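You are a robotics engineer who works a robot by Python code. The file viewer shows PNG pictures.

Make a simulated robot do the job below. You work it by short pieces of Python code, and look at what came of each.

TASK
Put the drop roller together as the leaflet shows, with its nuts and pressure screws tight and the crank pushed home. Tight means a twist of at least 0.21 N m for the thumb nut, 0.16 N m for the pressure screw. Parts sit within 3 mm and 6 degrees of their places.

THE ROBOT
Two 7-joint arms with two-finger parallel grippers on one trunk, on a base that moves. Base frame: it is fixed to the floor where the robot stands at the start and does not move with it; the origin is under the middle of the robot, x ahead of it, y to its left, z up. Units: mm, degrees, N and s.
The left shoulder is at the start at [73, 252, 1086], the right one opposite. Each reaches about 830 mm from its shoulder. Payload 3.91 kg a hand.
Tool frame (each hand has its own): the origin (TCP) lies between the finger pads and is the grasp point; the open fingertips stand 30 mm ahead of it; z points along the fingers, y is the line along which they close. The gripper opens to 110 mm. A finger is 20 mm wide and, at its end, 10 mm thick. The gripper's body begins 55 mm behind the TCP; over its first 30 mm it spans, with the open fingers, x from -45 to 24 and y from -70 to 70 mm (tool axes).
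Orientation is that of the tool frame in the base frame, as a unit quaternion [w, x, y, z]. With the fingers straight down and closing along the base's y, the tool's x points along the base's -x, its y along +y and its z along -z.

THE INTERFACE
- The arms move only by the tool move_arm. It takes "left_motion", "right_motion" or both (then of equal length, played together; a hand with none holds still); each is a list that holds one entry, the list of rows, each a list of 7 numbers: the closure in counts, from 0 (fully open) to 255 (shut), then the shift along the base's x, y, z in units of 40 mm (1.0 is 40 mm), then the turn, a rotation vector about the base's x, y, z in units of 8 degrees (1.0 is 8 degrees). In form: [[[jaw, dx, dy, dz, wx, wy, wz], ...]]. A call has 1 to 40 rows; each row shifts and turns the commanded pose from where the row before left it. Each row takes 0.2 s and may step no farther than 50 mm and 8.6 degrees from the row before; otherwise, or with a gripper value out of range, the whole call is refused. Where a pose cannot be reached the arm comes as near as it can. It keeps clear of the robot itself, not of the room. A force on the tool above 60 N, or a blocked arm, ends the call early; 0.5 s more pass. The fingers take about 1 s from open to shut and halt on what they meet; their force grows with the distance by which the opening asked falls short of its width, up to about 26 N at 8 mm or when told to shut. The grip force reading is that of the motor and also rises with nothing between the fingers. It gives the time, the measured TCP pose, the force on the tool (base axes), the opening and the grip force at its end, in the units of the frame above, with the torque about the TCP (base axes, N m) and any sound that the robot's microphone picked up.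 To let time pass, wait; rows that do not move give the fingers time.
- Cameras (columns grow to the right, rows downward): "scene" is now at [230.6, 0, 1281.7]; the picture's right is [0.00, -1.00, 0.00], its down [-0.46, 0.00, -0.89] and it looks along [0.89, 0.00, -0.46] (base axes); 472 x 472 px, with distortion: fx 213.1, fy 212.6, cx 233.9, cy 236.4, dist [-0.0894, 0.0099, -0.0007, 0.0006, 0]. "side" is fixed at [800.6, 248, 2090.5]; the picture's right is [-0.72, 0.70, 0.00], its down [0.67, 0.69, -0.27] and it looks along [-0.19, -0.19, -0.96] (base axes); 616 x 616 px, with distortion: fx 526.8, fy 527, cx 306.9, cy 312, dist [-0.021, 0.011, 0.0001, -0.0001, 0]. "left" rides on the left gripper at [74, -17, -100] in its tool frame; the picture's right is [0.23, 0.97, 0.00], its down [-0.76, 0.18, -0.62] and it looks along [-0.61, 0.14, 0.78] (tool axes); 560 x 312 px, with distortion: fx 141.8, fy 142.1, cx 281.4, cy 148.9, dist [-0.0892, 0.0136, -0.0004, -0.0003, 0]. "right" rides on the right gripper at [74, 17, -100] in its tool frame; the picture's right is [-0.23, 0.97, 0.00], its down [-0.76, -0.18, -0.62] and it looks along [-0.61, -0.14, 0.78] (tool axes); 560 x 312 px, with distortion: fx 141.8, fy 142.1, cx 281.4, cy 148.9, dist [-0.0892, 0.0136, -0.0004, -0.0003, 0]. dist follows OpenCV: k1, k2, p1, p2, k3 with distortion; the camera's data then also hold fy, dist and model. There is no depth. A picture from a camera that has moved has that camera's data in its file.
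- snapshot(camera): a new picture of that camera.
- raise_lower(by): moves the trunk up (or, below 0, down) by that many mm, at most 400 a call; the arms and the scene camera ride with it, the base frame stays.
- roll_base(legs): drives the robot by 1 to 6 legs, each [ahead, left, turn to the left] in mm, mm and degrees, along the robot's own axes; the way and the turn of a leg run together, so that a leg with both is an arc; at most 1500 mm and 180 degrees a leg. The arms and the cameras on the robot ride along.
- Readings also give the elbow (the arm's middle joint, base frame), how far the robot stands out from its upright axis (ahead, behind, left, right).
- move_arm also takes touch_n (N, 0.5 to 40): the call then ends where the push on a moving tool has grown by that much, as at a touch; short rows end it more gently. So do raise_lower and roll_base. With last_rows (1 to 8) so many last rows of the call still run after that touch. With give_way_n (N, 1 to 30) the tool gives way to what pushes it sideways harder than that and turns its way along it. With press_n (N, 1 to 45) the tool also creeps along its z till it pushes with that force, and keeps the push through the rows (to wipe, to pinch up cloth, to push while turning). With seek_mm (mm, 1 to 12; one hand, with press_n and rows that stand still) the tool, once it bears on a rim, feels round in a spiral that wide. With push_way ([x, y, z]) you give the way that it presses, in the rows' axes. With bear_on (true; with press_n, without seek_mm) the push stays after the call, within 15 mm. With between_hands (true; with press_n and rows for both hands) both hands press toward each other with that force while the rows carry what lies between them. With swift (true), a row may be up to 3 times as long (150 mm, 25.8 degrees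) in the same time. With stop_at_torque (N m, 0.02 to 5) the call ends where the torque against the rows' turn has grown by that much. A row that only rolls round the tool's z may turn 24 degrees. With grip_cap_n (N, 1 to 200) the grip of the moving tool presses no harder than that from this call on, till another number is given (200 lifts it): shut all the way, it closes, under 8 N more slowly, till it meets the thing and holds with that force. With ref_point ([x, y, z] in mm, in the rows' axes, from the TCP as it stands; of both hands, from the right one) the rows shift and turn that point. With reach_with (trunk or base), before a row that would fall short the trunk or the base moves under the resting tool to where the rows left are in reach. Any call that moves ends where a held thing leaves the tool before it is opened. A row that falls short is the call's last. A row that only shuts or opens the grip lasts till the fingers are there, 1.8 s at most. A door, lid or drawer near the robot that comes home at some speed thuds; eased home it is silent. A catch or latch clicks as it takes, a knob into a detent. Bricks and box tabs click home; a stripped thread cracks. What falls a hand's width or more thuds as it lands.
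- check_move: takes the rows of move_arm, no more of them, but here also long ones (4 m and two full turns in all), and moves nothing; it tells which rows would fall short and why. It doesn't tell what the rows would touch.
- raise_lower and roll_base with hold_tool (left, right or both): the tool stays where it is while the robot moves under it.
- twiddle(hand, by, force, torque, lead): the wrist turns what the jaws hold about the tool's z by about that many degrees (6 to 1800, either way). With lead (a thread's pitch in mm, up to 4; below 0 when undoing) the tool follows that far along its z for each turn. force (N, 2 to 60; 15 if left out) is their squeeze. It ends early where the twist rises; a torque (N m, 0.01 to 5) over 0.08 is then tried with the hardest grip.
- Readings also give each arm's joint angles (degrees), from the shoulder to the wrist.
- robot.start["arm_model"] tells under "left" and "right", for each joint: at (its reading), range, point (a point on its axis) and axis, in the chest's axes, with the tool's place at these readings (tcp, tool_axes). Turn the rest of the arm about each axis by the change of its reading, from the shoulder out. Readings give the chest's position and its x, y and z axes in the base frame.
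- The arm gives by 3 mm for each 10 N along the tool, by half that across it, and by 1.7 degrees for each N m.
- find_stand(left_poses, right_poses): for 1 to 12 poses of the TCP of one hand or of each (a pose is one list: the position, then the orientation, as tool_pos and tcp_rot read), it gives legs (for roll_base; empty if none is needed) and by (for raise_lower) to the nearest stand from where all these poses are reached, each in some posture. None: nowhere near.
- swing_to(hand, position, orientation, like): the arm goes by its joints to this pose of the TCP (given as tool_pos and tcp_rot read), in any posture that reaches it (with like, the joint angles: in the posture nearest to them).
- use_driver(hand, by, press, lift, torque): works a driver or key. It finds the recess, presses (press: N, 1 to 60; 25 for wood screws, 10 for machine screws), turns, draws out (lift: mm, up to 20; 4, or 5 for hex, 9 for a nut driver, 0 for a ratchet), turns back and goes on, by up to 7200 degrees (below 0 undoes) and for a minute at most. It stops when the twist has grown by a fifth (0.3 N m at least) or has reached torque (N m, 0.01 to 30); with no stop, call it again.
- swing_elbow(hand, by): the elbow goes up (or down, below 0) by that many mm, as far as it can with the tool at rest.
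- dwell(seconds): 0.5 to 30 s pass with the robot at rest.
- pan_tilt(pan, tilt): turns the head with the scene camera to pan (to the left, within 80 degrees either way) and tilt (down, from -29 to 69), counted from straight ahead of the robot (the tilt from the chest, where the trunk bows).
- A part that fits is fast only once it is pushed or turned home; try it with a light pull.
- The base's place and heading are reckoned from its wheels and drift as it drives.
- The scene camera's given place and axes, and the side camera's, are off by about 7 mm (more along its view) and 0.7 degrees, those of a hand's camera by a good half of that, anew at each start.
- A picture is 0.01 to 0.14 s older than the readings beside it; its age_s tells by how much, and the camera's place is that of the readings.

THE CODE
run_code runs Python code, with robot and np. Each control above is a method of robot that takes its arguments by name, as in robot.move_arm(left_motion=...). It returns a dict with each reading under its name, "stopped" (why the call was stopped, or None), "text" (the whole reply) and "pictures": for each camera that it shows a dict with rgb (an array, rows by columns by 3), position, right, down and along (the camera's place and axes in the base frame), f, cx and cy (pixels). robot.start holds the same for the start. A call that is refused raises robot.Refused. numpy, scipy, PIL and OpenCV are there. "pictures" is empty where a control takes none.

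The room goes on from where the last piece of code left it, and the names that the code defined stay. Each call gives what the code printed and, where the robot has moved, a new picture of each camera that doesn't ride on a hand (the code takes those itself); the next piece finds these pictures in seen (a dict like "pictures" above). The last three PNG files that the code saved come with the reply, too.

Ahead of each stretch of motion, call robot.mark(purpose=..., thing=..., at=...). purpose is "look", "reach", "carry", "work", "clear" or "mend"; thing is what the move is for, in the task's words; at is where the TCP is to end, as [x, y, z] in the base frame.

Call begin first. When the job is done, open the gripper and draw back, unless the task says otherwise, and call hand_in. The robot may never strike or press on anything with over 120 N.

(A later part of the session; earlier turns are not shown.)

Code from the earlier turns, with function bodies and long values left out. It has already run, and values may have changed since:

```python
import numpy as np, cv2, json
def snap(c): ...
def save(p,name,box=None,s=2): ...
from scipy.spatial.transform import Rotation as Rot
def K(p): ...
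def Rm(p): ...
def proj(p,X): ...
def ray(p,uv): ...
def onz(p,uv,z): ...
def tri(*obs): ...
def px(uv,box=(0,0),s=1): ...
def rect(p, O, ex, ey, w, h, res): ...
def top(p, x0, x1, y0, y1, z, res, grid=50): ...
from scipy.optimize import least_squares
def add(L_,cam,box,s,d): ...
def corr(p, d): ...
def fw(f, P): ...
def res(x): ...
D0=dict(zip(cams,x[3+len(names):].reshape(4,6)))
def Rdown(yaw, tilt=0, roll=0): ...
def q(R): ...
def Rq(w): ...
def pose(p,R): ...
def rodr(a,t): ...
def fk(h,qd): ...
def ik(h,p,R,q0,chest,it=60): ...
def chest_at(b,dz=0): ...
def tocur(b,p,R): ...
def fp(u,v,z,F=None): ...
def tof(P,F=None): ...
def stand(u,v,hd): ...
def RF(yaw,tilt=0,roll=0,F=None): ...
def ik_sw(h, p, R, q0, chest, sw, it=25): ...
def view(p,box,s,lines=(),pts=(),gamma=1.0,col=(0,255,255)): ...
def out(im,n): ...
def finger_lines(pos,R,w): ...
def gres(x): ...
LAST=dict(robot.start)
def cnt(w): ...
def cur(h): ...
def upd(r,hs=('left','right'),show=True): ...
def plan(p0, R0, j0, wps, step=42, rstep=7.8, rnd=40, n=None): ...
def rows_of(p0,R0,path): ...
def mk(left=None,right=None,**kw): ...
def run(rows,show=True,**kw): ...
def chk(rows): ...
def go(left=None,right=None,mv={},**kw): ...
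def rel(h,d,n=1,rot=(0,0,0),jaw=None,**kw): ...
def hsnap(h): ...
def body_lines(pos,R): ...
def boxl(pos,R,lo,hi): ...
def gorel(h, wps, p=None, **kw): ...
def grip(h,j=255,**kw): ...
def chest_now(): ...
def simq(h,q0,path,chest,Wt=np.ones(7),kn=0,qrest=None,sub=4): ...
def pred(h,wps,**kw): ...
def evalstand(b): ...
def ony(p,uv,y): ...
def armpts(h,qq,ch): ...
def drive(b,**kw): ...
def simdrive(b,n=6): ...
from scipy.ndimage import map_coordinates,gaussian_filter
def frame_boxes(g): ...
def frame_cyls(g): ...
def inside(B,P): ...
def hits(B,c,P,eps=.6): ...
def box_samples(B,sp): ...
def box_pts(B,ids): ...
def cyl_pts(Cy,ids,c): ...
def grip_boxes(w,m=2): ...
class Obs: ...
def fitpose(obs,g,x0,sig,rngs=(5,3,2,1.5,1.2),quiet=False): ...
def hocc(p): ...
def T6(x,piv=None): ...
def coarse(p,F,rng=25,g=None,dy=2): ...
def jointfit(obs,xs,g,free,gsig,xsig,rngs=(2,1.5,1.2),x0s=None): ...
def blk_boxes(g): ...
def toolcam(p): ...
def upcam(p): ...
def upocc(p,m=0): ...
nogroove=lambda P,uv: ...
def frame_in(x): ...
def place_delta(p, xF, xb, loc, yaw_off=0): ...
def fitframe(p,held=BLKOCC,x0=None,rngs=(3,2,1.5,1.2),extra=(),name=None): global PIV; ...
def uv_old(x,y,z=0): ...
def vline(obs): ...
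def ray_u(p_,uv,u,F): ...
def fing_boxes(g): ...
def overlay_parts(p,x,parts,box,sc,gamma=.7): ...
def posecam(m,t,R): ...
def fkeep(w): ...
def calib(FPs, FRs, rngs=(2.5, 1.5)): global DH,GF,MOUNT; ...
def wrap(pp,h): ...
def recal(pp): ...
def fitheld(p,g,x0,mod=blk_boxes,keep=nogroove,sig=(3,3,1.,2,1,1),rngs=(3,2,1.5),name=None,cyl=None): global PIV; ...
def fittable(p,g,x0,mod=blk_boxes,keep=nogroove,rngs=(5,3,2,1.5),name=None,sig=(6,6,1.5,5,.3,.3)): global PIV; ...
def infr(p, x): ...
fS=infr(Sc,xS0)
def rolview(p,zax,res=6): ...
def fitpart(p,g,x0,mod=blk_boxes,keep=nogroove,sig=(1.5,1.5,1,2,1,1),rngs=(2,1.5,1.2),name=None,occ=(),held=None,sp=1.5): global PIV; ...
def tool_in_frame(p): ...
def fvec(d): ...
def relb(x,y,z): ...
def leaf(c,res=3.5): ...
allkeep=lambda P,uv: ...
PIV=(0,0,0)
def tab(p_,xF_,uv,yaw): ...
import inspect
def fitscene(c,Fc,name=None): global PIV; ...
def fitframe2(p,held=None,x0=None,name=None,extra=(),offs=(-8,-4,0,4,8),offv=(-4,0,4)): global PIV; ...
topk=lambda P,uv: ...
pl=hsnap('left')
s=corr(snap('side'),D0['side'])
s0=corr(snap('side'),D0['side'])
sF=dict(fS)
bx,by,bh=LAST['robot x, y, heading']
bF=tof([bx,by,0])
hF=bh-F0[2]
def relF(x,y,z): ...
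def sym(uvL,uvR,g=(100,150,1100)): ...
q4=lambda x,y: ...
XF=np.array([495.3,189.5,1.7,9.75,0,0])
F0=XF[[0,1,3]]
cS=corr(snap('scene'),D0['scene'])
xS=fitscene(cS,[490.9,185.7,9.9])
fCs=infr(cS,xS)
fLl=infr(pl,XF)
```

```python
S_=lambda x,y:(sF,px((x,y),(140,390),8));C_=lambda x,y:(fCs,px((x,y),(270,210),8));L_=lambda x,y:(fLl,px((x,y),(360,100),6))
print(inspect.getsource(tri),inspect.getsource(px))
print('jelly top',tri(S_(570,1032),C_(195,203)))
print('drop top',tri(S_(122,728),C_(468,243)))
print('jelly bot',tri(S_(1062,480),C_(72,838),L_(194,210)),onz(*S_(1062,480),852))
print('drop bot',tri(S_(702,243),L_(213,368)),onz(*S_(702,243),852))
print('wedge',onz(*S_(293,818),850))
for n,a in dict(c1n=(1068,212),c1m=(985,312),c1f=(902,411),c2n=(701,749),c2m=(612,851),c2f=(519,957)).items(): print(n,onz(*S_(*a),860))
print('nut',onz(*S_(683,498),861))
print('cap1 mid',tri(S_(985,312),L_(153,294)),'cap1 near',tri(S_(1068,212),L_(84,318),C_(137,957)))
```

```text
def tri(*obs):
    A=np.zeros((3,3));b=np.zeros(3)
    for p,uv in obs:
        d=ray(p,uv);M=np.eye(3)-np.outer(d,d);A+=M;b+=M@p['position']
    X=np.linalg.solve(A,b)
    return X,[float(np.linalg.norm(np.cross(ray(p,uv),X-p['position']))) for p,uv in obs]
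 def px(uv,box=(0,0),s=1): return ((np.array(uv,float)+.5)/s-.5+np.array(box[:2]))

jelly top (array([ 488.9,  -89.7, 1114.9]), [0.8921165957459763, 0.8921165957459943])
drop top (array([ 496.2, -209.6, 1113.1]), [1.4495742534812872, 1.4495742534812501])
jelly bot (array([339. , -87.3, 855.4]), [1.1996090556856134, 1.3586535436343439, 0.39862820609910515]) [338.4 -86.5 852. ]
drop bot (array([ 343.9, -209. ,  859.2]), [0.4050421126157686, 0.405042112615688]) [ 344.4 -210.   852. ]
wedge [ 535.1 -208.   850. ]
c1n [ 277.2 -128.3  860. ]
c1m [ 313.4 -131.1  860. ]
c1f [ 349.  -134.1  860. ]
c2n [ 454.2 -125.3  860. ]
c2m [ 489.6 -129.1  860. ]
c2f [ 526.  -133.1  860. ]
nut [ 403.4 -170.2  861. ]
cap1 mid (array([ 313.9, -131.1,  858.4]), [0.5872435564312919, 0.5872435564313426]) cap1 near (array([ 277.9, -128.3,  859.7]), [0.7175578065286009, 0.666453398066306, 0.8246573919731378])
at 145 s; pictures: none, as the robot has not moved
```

```python
def gpts(w,h='right'):
    P=[]
    def bx(lo,hi,n=(3,5,5)):
        P.append(np.array(np.meshgrid(*[np.linspace(lo[i],hi[i],n[i]) for i in range(3)])).reshape(3,-1).T)
    bx((-23,-55,-112),(23,55,-55),(3,12,8));bx((-45,-15,-112),(-23,15,-58))
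    for s in(1,-1):
        bx((-10,s*w/2,8),(10,s*(w/2+10),30),(2,2,3));bx((-11,s*w/2,-55),(11,s*(w/2+16),8),(2,2,6))
    s=1 if h=='right' else -1
    bx((58,s*17-18,-122),(94,s*17+18,-83),(3,3,3))
    a=np.linspace(0,2*np.pi,16,endpoint=False)
    for z,r_ in((-120,38),(-140,45),(-160,62),(-190,70),(-220,62)): P.append(np.c_[r_*np.cos(a),r_*np.sin(a),z+0*a])
    return np.vstack(P)
def leafclear(P):
    o=[]
    for (u0,v0),(u1,v1),s in(((339,-87),(489,-89.5),1),((344,-209.5),(496,-209.6),-1)):
        d=np.array([u1-u0,262.]);Ln=np.linalg.norm(d);d/=Ln
        a=(P[:,0]-u0)*d[0]+(P[:,2]-852)*d[1];front=-((P[:,0]-u0)*d[1]-(P[:,2]-852)*d[0])
        lat=-s*(P[:,1]-(v0+(v1-v0)*np.clip(a/Ln,0,1)));up=P[:,2]-1116
        D=np.c_[front,lat,up];o.append(np.where((D>0).any(1),np.linalg.norm(np.maximum(D,0),axis=1),D.max(1)).min())
    return np.array(o)
def Rt(yaw,tilt,camtop=True,roll=0):
    # frame coords; approach direction yaw, leaning by tilt; camera on top or below
    R=Rdown(yaw,tilt,roll)
    return R*Rot.from_euler('z',180,degrees=True) if camtop else R
c2=np.array([490,-129.2]);e2=np.array([np.cos(np.radians(-6.2)),np.sin(np.radians(-6.2))])
for tilt in(30,40,45,50,55):
  for s_ in(-38,-32):
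    row=[]
    for yaw in(-6,0,5,10,15,20,25):
        best=(-99,)
        for dv in (0,-3,-6):
            R=Rt(yaw,tilt);gp=np.r_[c2+s_*e2+[0,dv],0];zl=(R.apply(gpts(40))[:,2]).min()
            # pad point 22 mm ahead of the TCP over gp
            tcp=gp-R.apply([0,0,24]);tcp[2]=852-zl
            cl=leafclear(tcp+R.apply(gpts(44)))
            if cl.min()>best[0]: best=(cl.min(),dv,cl.round())
        row.append(f"{yaw}:{best[2]}{best[1]}")
    print(tilt,s_,' '.join(row))
print('nut')
for tilt in(0,5,10,15):
    print(tilt,[ (yaw,leafclear(np.array([403.4,-170.2,853])+Rt(yaw,tilt,False).apply(gpts(42)-[0,0,30])).round().tolist()) for yaw in(-60,-45,-30,-15,0,30,45)])
```

```text
30 -38 -6:[-18.  26.]-6 0:[-12.  23.]-6 5:[-10.  18.]-6 10:[-8. 12.]-6 15:[-5.  7.]-6 20:[-2.  1.]-6 25:[-1. -0.]-3
30 -32 -6:[-17.  25.]-6 0:[-11.  23.]-6 5:[-9. 17.]-6 10:[-7. 11.]-6 15:[-4.  5.]-6 20:[-1.  0.]-6 25:[-1. -3.]-3
40 -38 -6:[-17.  27.]-6 0:[-12.  23.]-6 5:[-9. 17.]-6 10:[-5. 11.]-6 15:[-1.  4.]-6 20:[-0.  1.]-3 25:[ 1. -3.]0
40 -32 -6:[-18.  27.]-6 0:[-11.  23.]-6 5:[-8. 16.]-6 10:[-5.  9.]-6 15:[-1.  3.]-6 20:[ 0. -1.]-3 25:[ 2. -4.]0
45 -38 -6:[-17.  28.]-6 0:[-12.  23.]-6 5:[-8. 17.]-6 10:[-4. 10.]-6 15:[0. 4.]-6 20:[ 2. -1.]-3 25:[ 4. -3.]0
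45 -32 -6:[-18.  27.]-6 0:[-11.  23.]-6 5:[-8. 16.]-6 10:[-3.  9.]-6 15:[1. 2.]-6 20:[-0. -0.]0 25:[ 4. -6.]0
50 -38 -6:[-18.  29.]-6 0:[-12.  23.]-6 5:[-8. 17.]-6 10:[-3.  9.]-6 15:[2. 3.]-6 20:[1. 1.]0 25:[ 4. -5.]0
50 -32 -6:[-18.  28.]-6 0:[-11.  23.]-6 5:[-7. 15.]-6 10:[-2.  8.]-6 15:[3. 0.]-6 20:[ 2. -1.]0 25:[ 4. -7.]0
55 -38 -6:[-18.  29.]-6 0:[-12.  23.]-6 5:[-7. 16.]-6 10:[-2.  8.]-6 15:[4. 2.]-6 20:[ 3. -1.]0 25:[ 4. -7.]0
55 -32 -6:[-19.  28.]-6 0:[-11.  23.]-6 5:[-6. 15.]-6 10:[-1.  7.]-6 15:[1. 2.]-3 20:[ 4. -2.]0 25:[ 5. -8.]0
nut
0 [(-60, [7.0, -7.0]), (-45, [22.0, -3.0]), (-30, [23.0, -6.0]), (-15, [23.0, -15.0]), (0, [27.0, -16.0]), (30, [23.0, -15.0]), (45, [28.0, -16.0])]
5 [(-60, [6.0, -0.0]), (-45, [18.0, 2.0]), (-30, [18.0, 0.0]), (-15, [21.0, -8.0]), (0, [27.0, -16.0]), (30, [27.0, -13.0]), (45, [35.0, -21.0])]
10 [(-60, [2.0, 7.0]), (-45, [11.0, 8.0]), (-30, [14.0, 4.0]), (-15, [20.0, -3.0]), (0, [27.0, -14.0]), (30, [31.0, -16.0]), (45, [42.0, -22.0])]
15 [(-60, [2.0, 14.0]), (-45, [5.0, 10.0]), (-30, [11.0, 5.0]), (-15, [19.0, 2.0]), (0, [27.0, -7.0]), (30, [37.0, -17.0]), (45, [49.0, -19.0])]
at 145 s; pictures: none, as the robot has not moved
```

```python
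bR2=stand(-255,-200,26);simdrive(bR2,3)
chs=(np.array([bR2[0],bR2[1],0])+Rot.from_euler('z',bR2[2],degrees=True).apply([-6,3,1253]),Rot.from_euler('z',bR2[2],degrees=True).as_matrix()@Rot.from_euler('y',9.7,degrees=True).as_matrix())
print(chest_now()[0],relb(-6,3,1253))
Rz=lambda a:Rot.from_euler('z',a,degrees=True)
def tryp(n,h,P,R,ch,q0,sws=(0,20)):
    for sw in sws:
        qq,D,el,mar=ik_sw(h,fp(*P),Rz(F0[2])*R,q0,ch,sw);print(n,sw,'D',round(D),'el',tof(el).round(),'q',qq.round(),'mar',mar.min().round())
q0=LAST['right_joint angles']
tryp('cap1','right',(313,-131,884),Rdown(-5),chs,q0)
R=Rt(0,38);tryp('cap2','right',np.array([482,-148,858])-R.apply([0,0,22]),R,chs,q0[:6]+[100])
tryp('farnut','right',(403,-150,884),Rdown(0),chs,q0)
tryp('capL','right',(0,62,1060),Rdown(0),chs,q0)
R=Rt(180,38);tryp('capR','right',np.array([8,-62,1030])-R.apply([0,0,22]),R,chs,q0)
tryp('nutNR','right',(-36,-62,1045),Rdown(0),chs,q0)
tryp('nutNL','right',(-36,62,1045),Rdown(0),chs,q0)
tryp('rightnut','right',(43,-622,884),Rdown(-90),chs,q0[:6]+[-40])
tryp('rightnut hi','right',(43,-622,1040),Rdown(-90),chs,q0[:6]+[-40])
```

```text
L tcp [ 127.3  194.5 1086.8] el [-171.1  238.2 1230.1] R tcp [   0.7  -60.9 1077.1] el [  74.  -355.3 1225.3]
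L tcp [ 165.9  208.7 1086.8] el [-133.8  242.1 1230.1] R tcp [  48.2  -50.9 1077.1] el [ 131.6 -342.6 1225.3]
L tcp [ 204.   224.2 1086.8] el [ -96.7  247.3 1230.1] R tcp [  95.3  -39.3 1077.1] el [ 188.7 -327.9 1225.3]
[ 166.7  -66.1 1255.3] [ 167.3  -66.3 1253. ]
cap1 0 D 559 el [ 187. -400. 1157.] q [  83.   27.  -92.   70. -101.   75. -104.] mar 40.0
cap1 20 D 559 el [ 196. -383. 1209.] q [  94.   25. -114.   70.  -85.   64. -104.] mar 33.0
cap2 0 D 599 el [ 177. -379. 1132.] q [  78.   23.  -91.   53. -140.   56.   77.] mar 24.0
cap2 20 D 599 el [ 186. -365. 1169.] q [  87.   21. -113.   53. -127.   49.   85.] mar 34.0
farnut 0 D 625 el [ 179. -345. 1158.] q [  83.   18.  -90.   38.  -96.   75. -133.] mar 36.0
farnut 20 D 625 el [ 184. -338. 1183.] q [  90.   17. -111.   38.  -77.   68. -133.] mar 36.0
capL 0 D 498 el [ 133. -217. 1250.] q [100.  -6. -90.  89. -90.  90. -59.] mar 17.0
capL 20 D 498 el [ 121. -213. 1319.] q [ 113.   -7. -103.   89.  -76.   76.  -61.] mar 16.0
capR 0 D 451 el [ 195. -365. 1221.] q [ 95.  22. -93. 102. -58.  77. -80.] mar 38.0
capR 20 D 451 el [ 189. -349. 1299.] q [ 110.   19. -112.  102.  -42.   65.  -90.] mar 35.0
nutNR 0 D 369 el [ 174. -288. 1241.] q [ 98.   8. -92. 121. -92.  89. -41.] mar 23.0
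nutNR 20 D 369 el [ 160. -281. 1331.] q [ 115.    6. -105.  121.  -83.   71.  -42.] mar 23.0
nutNL 0 D 490 el [ 122. -203. 1242.] q [ 98.  -9. -91.  92. -91.  89. -54.] mar 14.0
nutNL 20 D 490 el [ 110. -198. 1313.] q [ 112.  -11. -104.   92.  -78.   74.  -55.] mar 12.0
rightnut 0 D 322 el [-241. -717. 1148.] q [ 119.  142. -132.  131. -121.   79.  -67.] mar 5.0
rightnut 20 D 322 el [-195. -745. 1228.] q [ 101.  131. -129.  131. -118.   63.  -57.] mar 13.0
rightnut hi 0 D 271 el [-245. -732. 1238.] q [102. 141. -95. 141. -94.  89. -63.] mar 3.0
rightnut hi 20 D 271 el [-227. -726. 1337.] q [ 78. 140. -88. 141. -89.  70. -63.] mar 3.0
at 145 s; pictures: none, as the robot has not moved
```

```python
robot.mark(purpose='reach',thing='red cap',at=fp(313,-131,884).round().tolist())
r=drive(bR2);print(r['text'][-600:])
c=corr(snap('scene'),D0['scene']);pr=hsnap('right');pl=hsnap('left')
x=fitframe2(pr,None,name='a.png');print(tool_in_frame(pr))
```

```text
t 146.9 stopped: None
  left pos [ 659.   443.6 1088.2] uvz [ 204.4  222.7 1088.2] yaw,roll,tilt [-119.3   -0.    -0.2] F [0.3, -0.6, -0.3] T [0.01, 0.01, -0.04] w 50.1 0.0
    q [94.0, 18.5, -72.1, 56.7, -103.6, 100.4, 61.2] elbow uvz [ -99.5  247.3 1229.3]
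  right pos [ 594.4  165.  1077.5] uvz [  93.5  -40.9 1077.5] yaw,roll,tilt [14.1 -0.1  0.1] F [0.0, 0.5, -1.1] T [-0.01, -0.02, -0.03] w 41.8 0.0
    q [94.4, 15.9, -81.6, 103.7, -93.2, 98.1, -71.2] elbow uvz [ 182.9 -331.2 1226. ]
   {'stops so far': 1}
base [279.4, -47.5, 35.7] wanted [277.9 -50.8  35.8]
s: [594.4, 165.0, 1077.5]
right_tcp_rot: [0.001, -0.123, 0.992, -0.001]
right_wrist_force: [0.0, 0.5, -1.1]
right_torque: [-0.01, -0.02, -0.03]
right_gripper_width: 41.8
right_grip_force: 0.0
right_joint angles: [94.4, 15.9, -81.6, 103.7, -93.2, 98.1, -71.2]
right_elbow: [731.6, -105.9, 1226.0]
trunk travel left (down, up): [-504.0, 10.0]
robot x, y, heading: [279.4, -47.5, 35.7]
stands out: [683.0, 280.0, 408.0, 371.0]
chest position: [269.2, -52.7, 1254.9]
chest axes: [[0.8016, 0.5745, -0.1655], [-0.5825, 0.8128, -0.0002], [0.1344, 0.0965, 0.9862]]
head pan, tilt: [0.0, 27.1]
stops so far: 1
[(340.0, [496.7, 187.5]), (320.0, [496.4, 187.7]), (317.0, [496.3, 187.8]), (297.0, [496.9, 189.2]), (288.0, [495.2, 191.6])]
fit [496.47, 187.64, 2.96, 9.98, -0.26, 0.01] n 406 med px 0.2 sd [0.13, 0.17, 0.44, 0.12, 0.15, 0.15]
(array([  92.8,  -41. , 1074.6]), array([ 4.1,  0.2, -0.1]))
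at 147 s; pictures: scene, side, a.png
```

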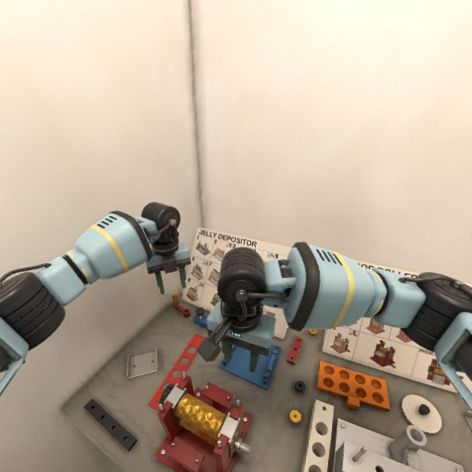

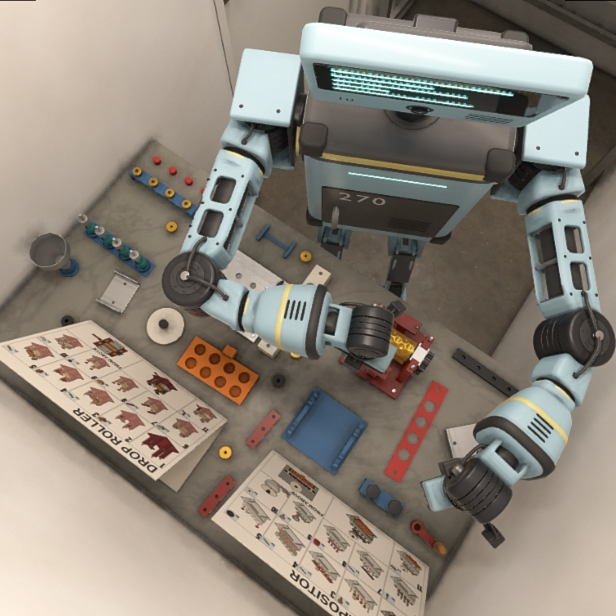

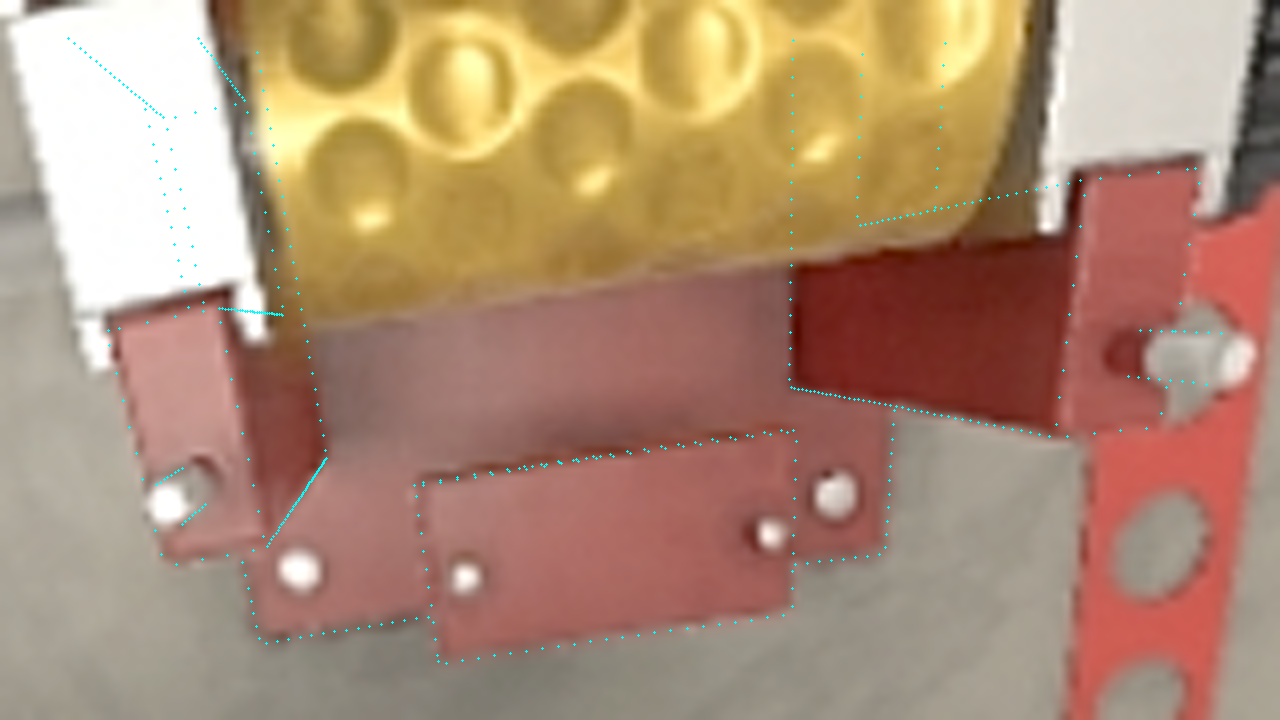

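```python
XF=np.array([496.0,188.2,2.2,9.9,0,0]);F0=XF[[0,1,3]]
W=[(fp(290,-122,990),RF(-4),cnt(40)),(fp(313.5,-131,925),RF(-4.6),cnt(40))]
Q,E=pred('right',W)
robot.mark(purpose='reach',thing='red cap',at=fp(313.5,-131,884).round().tolist())
r=go(right=W)
p=hsnap('right');pc1=p
save(p,'a.png',box=(130,0,430,220),s=4.5)
```

```text
right elbow v range -413.0 -343.0 z min 1166.0 end [ 185.2 -407.  1166.3] q end [  83.1   28.3  -86.5   72.7 -102.6   81.6 -104.8] margin [76. 41. 61. 41. 61. 18. 67.]
t 149.1 stopped: None
  right pos [828.4 114.1 924.1] uvz [ 314.7 -130.1  924.1] yaw,roll,tilt [ 5.5  0.1 -0.1] F [-0.1, -0.8, 0.0] T [0.02, -0.03, 0.01] w 39.8 0.2
    q [82.9, 28.2, -86.2, 72.5, -102.7, 81.6, -105.1] elbow uvz [ 185.  -408.3 1164.3]
   {"right joints allow a turn about the tool's z of": [280.0, -60.0], 'stops so far': 1}
at 149 s; pictures: scene, side, a.png
```

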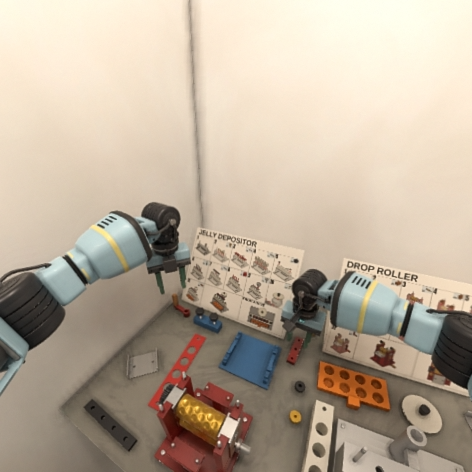

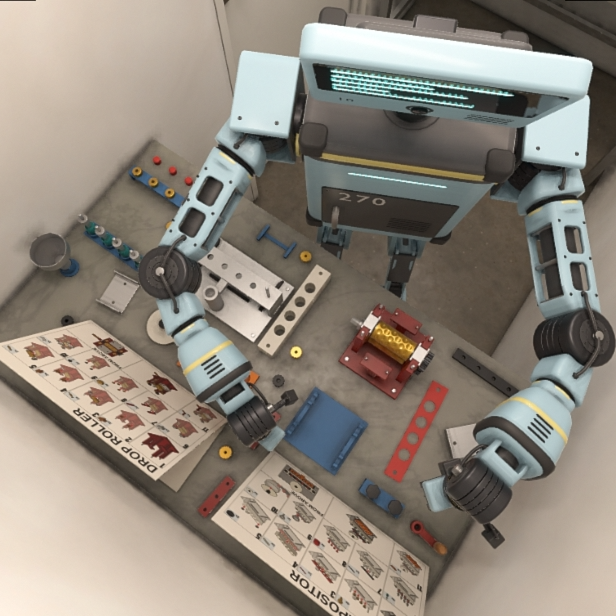

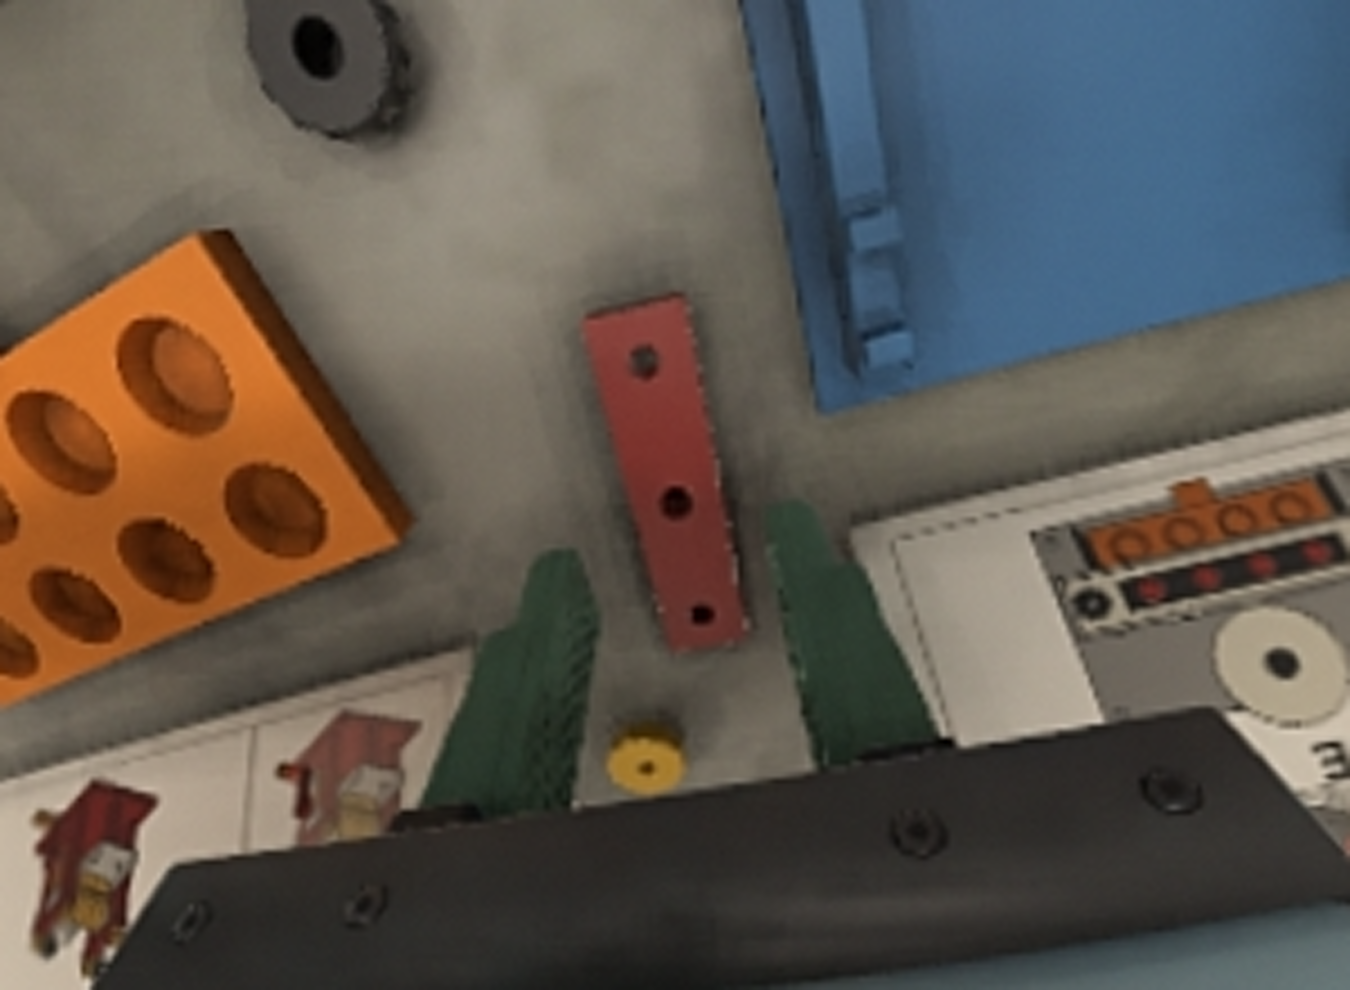

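```python
class EObs:
    # fn(g,c) -> points, tangents (part frame); c = camera in the part frame
    def __init__(s,p,fn,occ=(),keep=None,wt=1.):
        s.p,s.fn,s.occ,s.keep,s.wt=p,fn,list(occ),keep,wt
        s.im=np.stack([gaussian_filter((p['rgb'][...,k]/255.)**.8*255,.5) for k in range(3)])
    def pts(s,g,c): return s.fn(g,s.c0)[0]
    def match(s,g,t,R,rng=3,cam=None,thr=6):
        p=s.p;s.c0=R.inv().apply(p['position']-t);P,Tn=s.fn(g,s.c0);W=t+R.apply(P);ok=np.ones(len(P),bool)
        for ot,oR,oB in s.occ: ok&=~hits(oB,oR.inv().apply(p['position']-ot),oR.inv().apply(W-ot))
        cc=(W-p['position'])@Rm(p).T;ok&=(cc[:,2]>10)&(np.hypot(cc[:,0],cc[:,1])<2.6*cc[:,2])
        uv=proj(p,W);d=proj(p,W+.5*R.apply(Tn))-uv;dn=np.linalg.norm(d,axis=1,keepdims=True);n=(d/np.maximum(dn,1e-9))@np.array([[0,1],[-1,0]])
        Hh,Ww=s.im.shape[1:];ok&=(uv[:,0]>4)&(uv[:,0]<Ww-5)&(uv[:,1]>4)&(uv[:,1]<Hh-5)
        if s.keep: ok&=s.keep(P,uv)
        ts=np.arange(-rng-.5,rng+.51,.1);X=uv[:,None]+n[:,None]*ts[None,:,None]
        pr=np.stack([map_coordinates(s.im[k],[X[...,1],X[...,0]],order=3,mode='nearest') for k in range(3)],-1)
        gm=np.linalg.norm(pr[:,10:]-pr[:,:-10],axis=-1);tt=ts[5:-5]
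        pk=np.zeros_like(gm,bool);pk[:,1:-1]=(gm[:,1:-1]>=gm[:,2:])&(gm[:,1:-1]>gm[:,:-2])
        sc=np.where(pk&(gm>thr),np.sqrt(gm)*np.exp(-.5*(tt/(rng*.7))**2),0);k=sc.argmax(1)
        s.vis=ok.copy();ok&=sc.max(1)>0
        s.ok=ok;s.n=n[ok];s.uv=(uv+n*tt[k][:,None])[ok];s.w=np.minimum(1,np.sqrt(gm[np.arange(len(k)),k]/25))[ok]*np.minimum(1,np.sqrt(dn[:,0]*1.5))[ok]*s.wt
    res=Obs.res;draw=Obs.draw
def seg(a,b,sp=1.5,n=None):
    a,b=np.array(a,float),np.array(b,float);n=n or max(2,int(np.linalg.norm(b-a)/sp));t=(np.arange(n)+.5)/n
    return a+t[:,None]*(b-a),np.tile((b-a)/np.linalg.norm(b-a),(n,1))
def ring(c,r_,n=24,a0=0,a1=360):
    a=np.radians(a0+(a1-a0)*(np.arange(n)+.5)/n);return np.array(c,float)+r_*np.c_[np.cos(a),np.sin(a),0*a],np.c_[-np.sin(a),np.cos(a),0*a]
def cat(L): return np.vstack([a for a,_ in L]),np.vstack([b for _,b in L])
def cap_fn(g,c):
    l,w,H=g['l'],g['w'],g['H'];L=[]   # origin: middle of the top face
    for s in(1,-1):
        L+=[seg((-l,s*w,0),(l,s*w,0),n=50),seg((s*l,-w,0),(s*l,w,0),n=14),ring((s*g['hu'],0,0),g['hr'],18)]
        if s*c[0]>52: L.append(seg((s*l,-w,-H),(s*l,w,-H),n=14))
        if s*c[1]>20: L.append(seg((-l,s*w,-H),(l,s*w,-H),n=50))
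    L.append(ring((0,0,0),g['mr'],18));return cat(L)
def fitE(o,g,x0,sig,free=(),gs=2.,rngs=(5,3,2,1.5,1.2),name=None,sc=8,quiet=False):
    global PIV;PIV=(0,0,0)
    O=o if isinstance(o,list) else [o]
    x0=np.array(x0,float);sig=np.array(sig,float);g0=np.array([g[k] for k in free]);y=np.r_[x0,g0];G_=lambda y:{**g,**dict(zip(free,y[6:]))}
    for rg_ in rngs:
        for o_ in O: o_.match(G_(y),*T6(y[:6]),rg_)
        f=lambda y:np.r_[np.concatenate([o_.res(G_(y),*T6(y[:6])) for o_ in O]),2*(y[:6]-x0)/sig,2*(y[6:]-g0)/gs]
        s_=least_squares(f,y,loss='cauchy',f_scale=max(1,rg_/1.2),x_scale=np.r_[sig,np.ones(len(free))]);y=s_.x
    rr=f(y)[:-len(y)]
    if not quiet: print('fit',np.round(y[:6],2).tolist(),{k:round(float(a),2) for k,a in zip(free,y[6:])},'n',len(rr),'med',round(float(np.median(np.abs(rr)))*.3,2),'sd',np.round(2*np.sqrt(np.diag(np.linalg.inv(s_.jac.T@s_.jac))),2).tolist())
    if name: out(O[0].draw(G_(y),*T6(y[:6]),sc=sc),name)
    return y[:6],G_(y)
GC=dict(l=47.5,w=11,H=8,hu=35.9,hr=3.5,mr=4)
P=fp(313.5,-131,860.5)
xc,GC1=fitE(EObs(p,cap_fn,hocc(p)),GC,[P[0],P[1],P[2],F0[2]-4.6,0,0],[6,6,4,4,.3,.3],free=('l','w','H','hr','mr'),name='a.png',sc=11)
print(tof(xc[:3]),xc[3]-F0[2])
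A_=lambda x,y:px((x,y),(130,0),4.5)
print('jelly corner',tof(onz(p,A_(850,525),855)),'drop corner',tof(onz(p,A_(472,645),855)),'nut',tof(onz(p,A_(646,767),863)))
```

```text
fit [827.09, 111.81, 863.14, 4.71, -0.01, -0.0] {'l': 47.45, 'w': 12.0, 'H': 0.26, 'hr': 3.46, 'mr': 4.12} n 195 med 0.14 sd [0.65, 0.16, 1.58, 0.29, 0.3, 0.3, 0.48, 0.19, 2.37, 0.26, 0.31]
[ 313.  -132.2  863.1] -5.192053789114596
jelly corner [337.3 -87.9 855. ] drop corner [ 342.9 -211.1  855. ] nut [ 406.1 -172.9  863. ]
at 149 s; pictures: a.png
```

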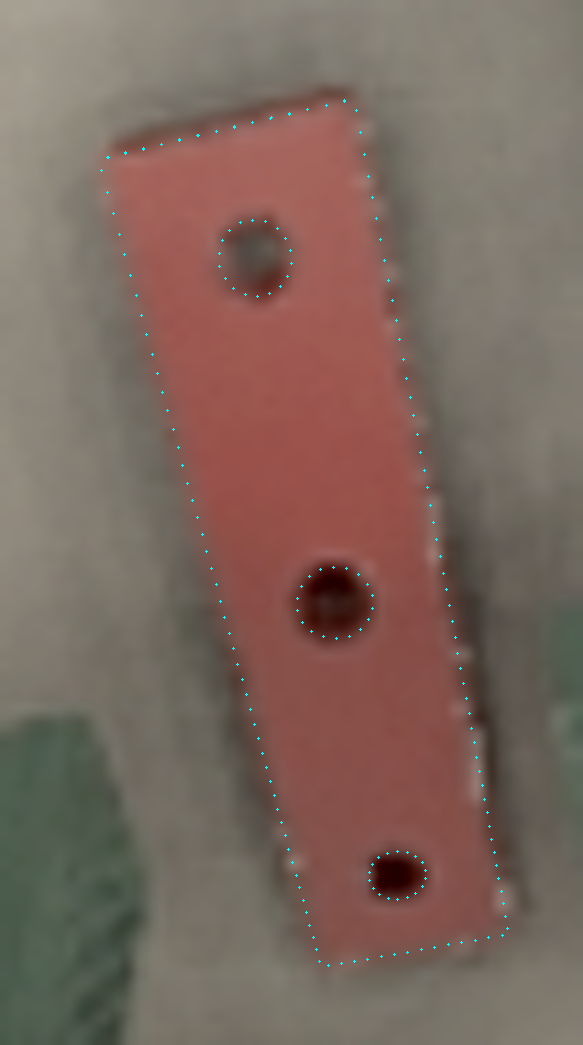

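```python
GC=dict(l=47.5,w=12,H=10,hu=35.9,hr=3.5,mr=4.1)
Rn=Rdown(xc[3]+0.6);pn=np.array([xc[0],xc[1],885.6])+Rn.apply([0,0.3,0])
r=gorel('right',[(pn,Rn,cnt(36))],p,step=16)
r=grip('right')
p=hsnap('right')
def heldE(p,fn,g,x0,sig=(3,2,2,2,1,1),**kw): return fitE(EObs(upcam(p),fn,upocc(p),kw.pop('keep',None)),g,x0,sig,**kw)
xb,_=heldE(p,cap_fn,GC,[0,-.5,-23,-1,0,0],name='a.png',sc=9,rngs=(3,2,1.5,1.2))
```

```text
t 150.1 stopped: None
  right pos [827.8 114.6 886.1] uvz [ 314.2 -129.6  886.1] yaw,roll,tilt [ 5.4 -0.3  0.1] F [-1.1, 0.2, -0.5] T [0.07, 0.0, 0.01] w 36.0 0.1
    q [79.9, 26.2, -87.5, 68.6, -104.5, 78.2, -106.0] elbow uvz [ 180.1 -398.9 1148.3]
   {"right joints allow a turn about the tool's z of": [300.0, -60.0], 'stops so far': 1}
t 150.7 stopped: None
  right pos [827.9 114.5 886.3] uvz [ 314.3 -129.7  886.3] yaw,roll,tilt [ 5.2 -0.3  0.1] F [0.1, -0.7, 0.4] T [0.01, 0.03, 0.01] w 24.0 25.8
    q [79.9, 26.2, -87.5, 68.6, -104.6, 78.2, -106.0] elbow uvz [ 179.9 -398.6 1147. ]
   {'left_mean force': [0.06, -0.24, -0.06], 'right_mean force': [-0.07, -0.07, -0.27], "right joints allow a turn about the tool's z of": [300.0, -60.0], 'stops so far': 1}
fit [-0.45, 0.13, -22.87, -0.47, 0.1, 0.15] {} n 181 med 0.18 sd [0.22, 0.16, 0.59, 0.28, 0.57, 1.08]
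at 151 s; pictures: scene, side, a.png
```

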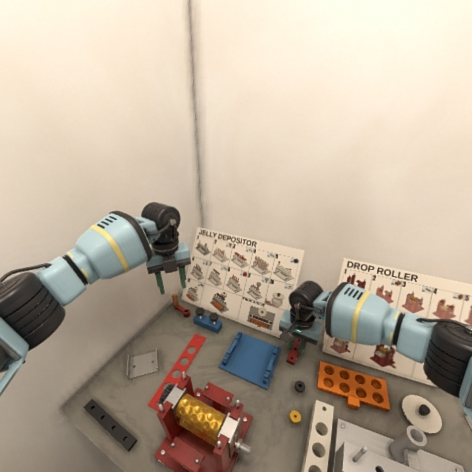

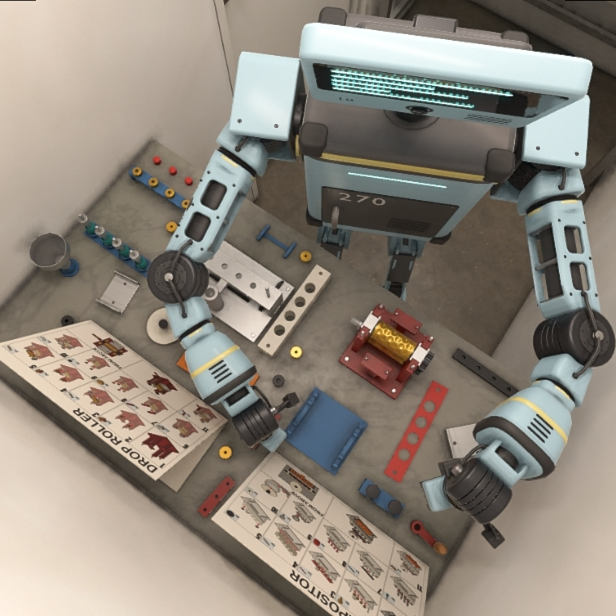

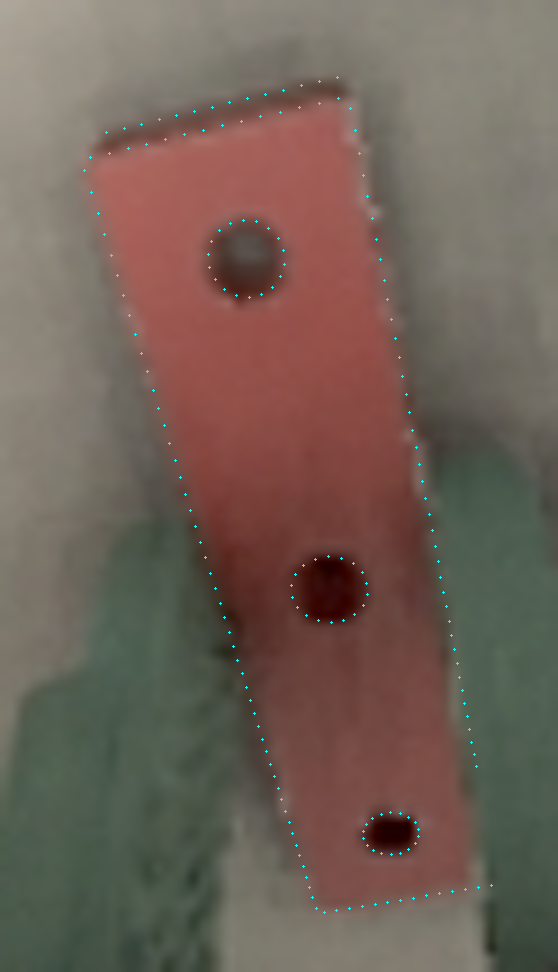

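```python
W=[(fp(295,-122,975),RF(-4)),(fp(130,0,1078),RF(0)),(fp(10,58,1078),RF(0.4)),(fp(0,62,1063),RF(0.4))]
Q,E=pred('right',W,rnd=30)
robot.mark(purpose='carry',thing='red cap',at=fp(0,62,1032).round().tolist())
r=go(right=W,rnd=30)
p=hsnap('right')
xb,_=heldE(p,cap_fn,GC,[-.45,0,-23,-.5,0,0],name='b.png',sc=9,rngs=(3,2,1.5,1.2))
COCC=np.array([[[-50,-14,21],[50,14,35.]]])
# the parts now in the frame hide some of its edges
def partocc(x):
    t,R=frame_in(x);return [(t,R,np.array([((-21,-46,908),(21,46,995)),((-23,49,908),(23,75,995.5)),((-23,-75,908),(23,-49,995.5)),((-23,76,906),(23,90,997))],float))]
x=fitframe2(p,COCC,name='a.png',offs=(-3,0,3),offv=(-2,2),extra=partocc(XF));print(tool_in_frame(p))
```

```text
right elbow v range -409.0 -217.0 z min 1157.0 end [ 128.5 -216.7 1220.1] q end [ 93.6  -6.1 -83.8  89.2 -96.1  96.7 -60. ] margin [75. 17. 60. 53. 60. 17. 67.]
t 153.7 stopped: None
  right pos [ 484.8  249.5 1063.1] uvz [  -0.5   62.3 1063.1] yaw,roll,tilt [10.3  0.3  0.1] F [0.1, -0.2, -1.9] T [0.01, 0.03, 0.04] w 23.6 25.8
    q [93.6, -5.9, -84.0, 89.8, -96.3, 96.3, -59.8] elbow uvz [ 131.2 -220.3 1217.3]
   {"right joints allow a turn about the tool's z of": [230.0, -110.0], 'stops so far': 1}
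fit [-0.15, 0.08, -23.36, -0.28, -0.09, 2.29] {} n 174 med 0.21 sd [0.29, 0.17, 0.73, 0.28, 0.63, 2.82]
[(349.0, [495.9, 189.8]), (337.0, [496.4, 189.6]), (332.0, [496.7, 189.3]), (326.0, [496.7, 189.2]), (325.0, [496.8, 189.2])]
fit [496.41, 189.6, 0.95, 9.56, -0.01, 0.03] n 407 med px 0.15 sd [0.25, 0.28, 0.45, 0.14, 0.13, 0.16]
(array([  -0.7,   59.5, 1061.1]), array([ 0.8, -0.1,  0.4]))
at 154 s; pictures: scene, side, b.png, a.png
```

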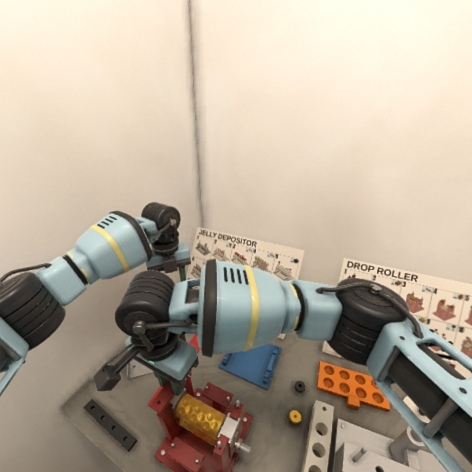

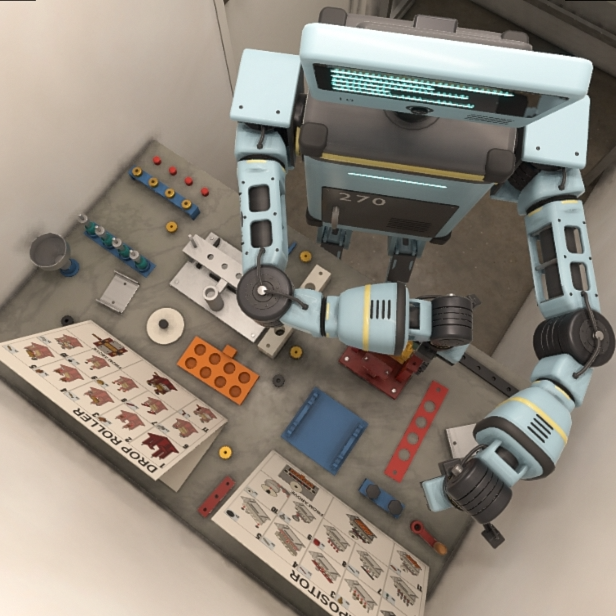

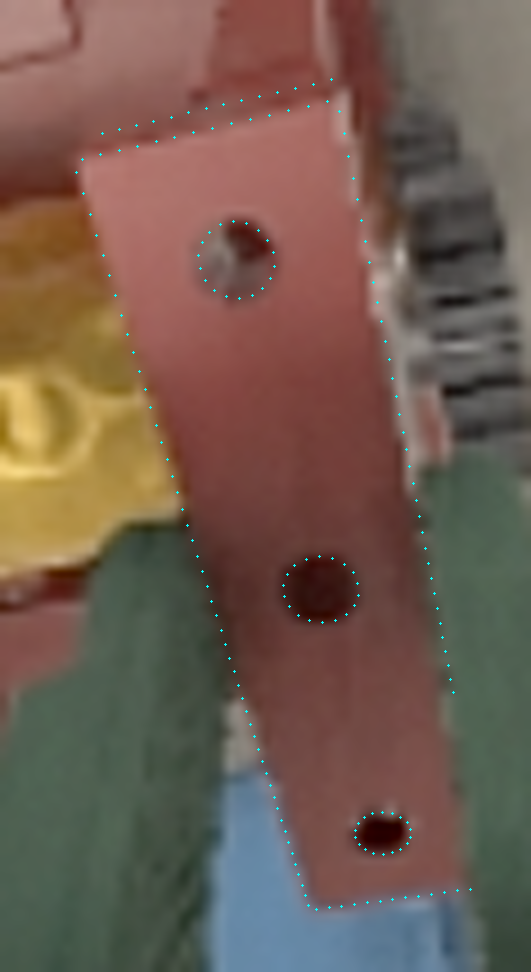

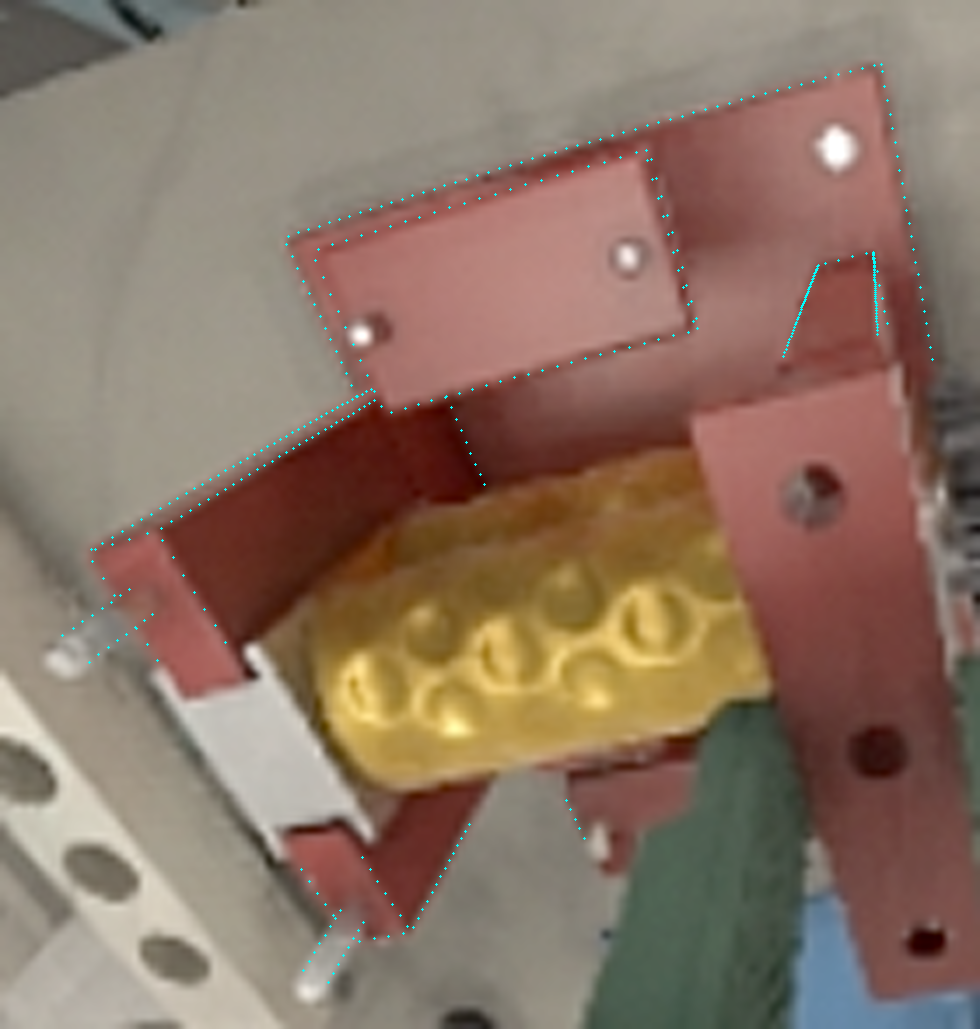

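```python
xbm=np.array([-0.3,0.1,-23.1,-0.4,0,0])
pn,Rn=place_delta(p,x,xbm,[0,62,1021.4+10+2])
r=gorel('right',[(pn,Rn)],p,step=4)
p=hsnap('right')
x=fitframe(p,COCC,x0=x,name='a.png',extra=partocc(XF));print(tool_in_frame(p))
pn,Rn=place_delta(p,x,xbm,[0,62,1008])
t,R=frame_in(x)
L=[]
for a in(1,-1):
    Pp,_=ring((a*35.9,62,1021),2.6,12);L+=[(t+R.apply(Pp[i]),t+R.apply(Pp[(i+1)%12])) for i in range(12)]
out(np.hstack([view(p,(245,45,305,125),10,gamma=.8),view(p,(245,45,305,125),10,lines=L,gamma=.8)]),'b.png')
```

```text
shift [ 0.6  2.4 -4.7] turn -0.36
t 154.5 stopped: None
  right pos [ 486.6  250.3 1059.1] uvz [   1.4   62.8 1059.1] yaw,roll,tilt [9.9 0.5 0. ] F [1.2, 0.0, -1.7] T [0.03, -0.02, 0.0] w 23.6 26.5
    q [93.2, -6.1, -84.4, 89.0, -96.8, 95.8, -59.8] elbow uvz [ 128.2 -218.9 1217.3]
   {"right joints allow a turn about the tool's z of": [230.0, -110.0], 'stops so far': 1}
fit [495.98, 188.63, 2.24, 9.59, -0.01, -0.07] n 404 med px 0.18 sd [0.27, 0.31, 0.44, 0.14, 0.14, 0.18]
(array([   0.8,   61.5, 1055.4]), array([ 0.2, -0.1,  0.5]))
shift [ -0.5   0.1 -24.3] turn 0.16
at 155 s; pictures: scene, side, a.png, b.png
```

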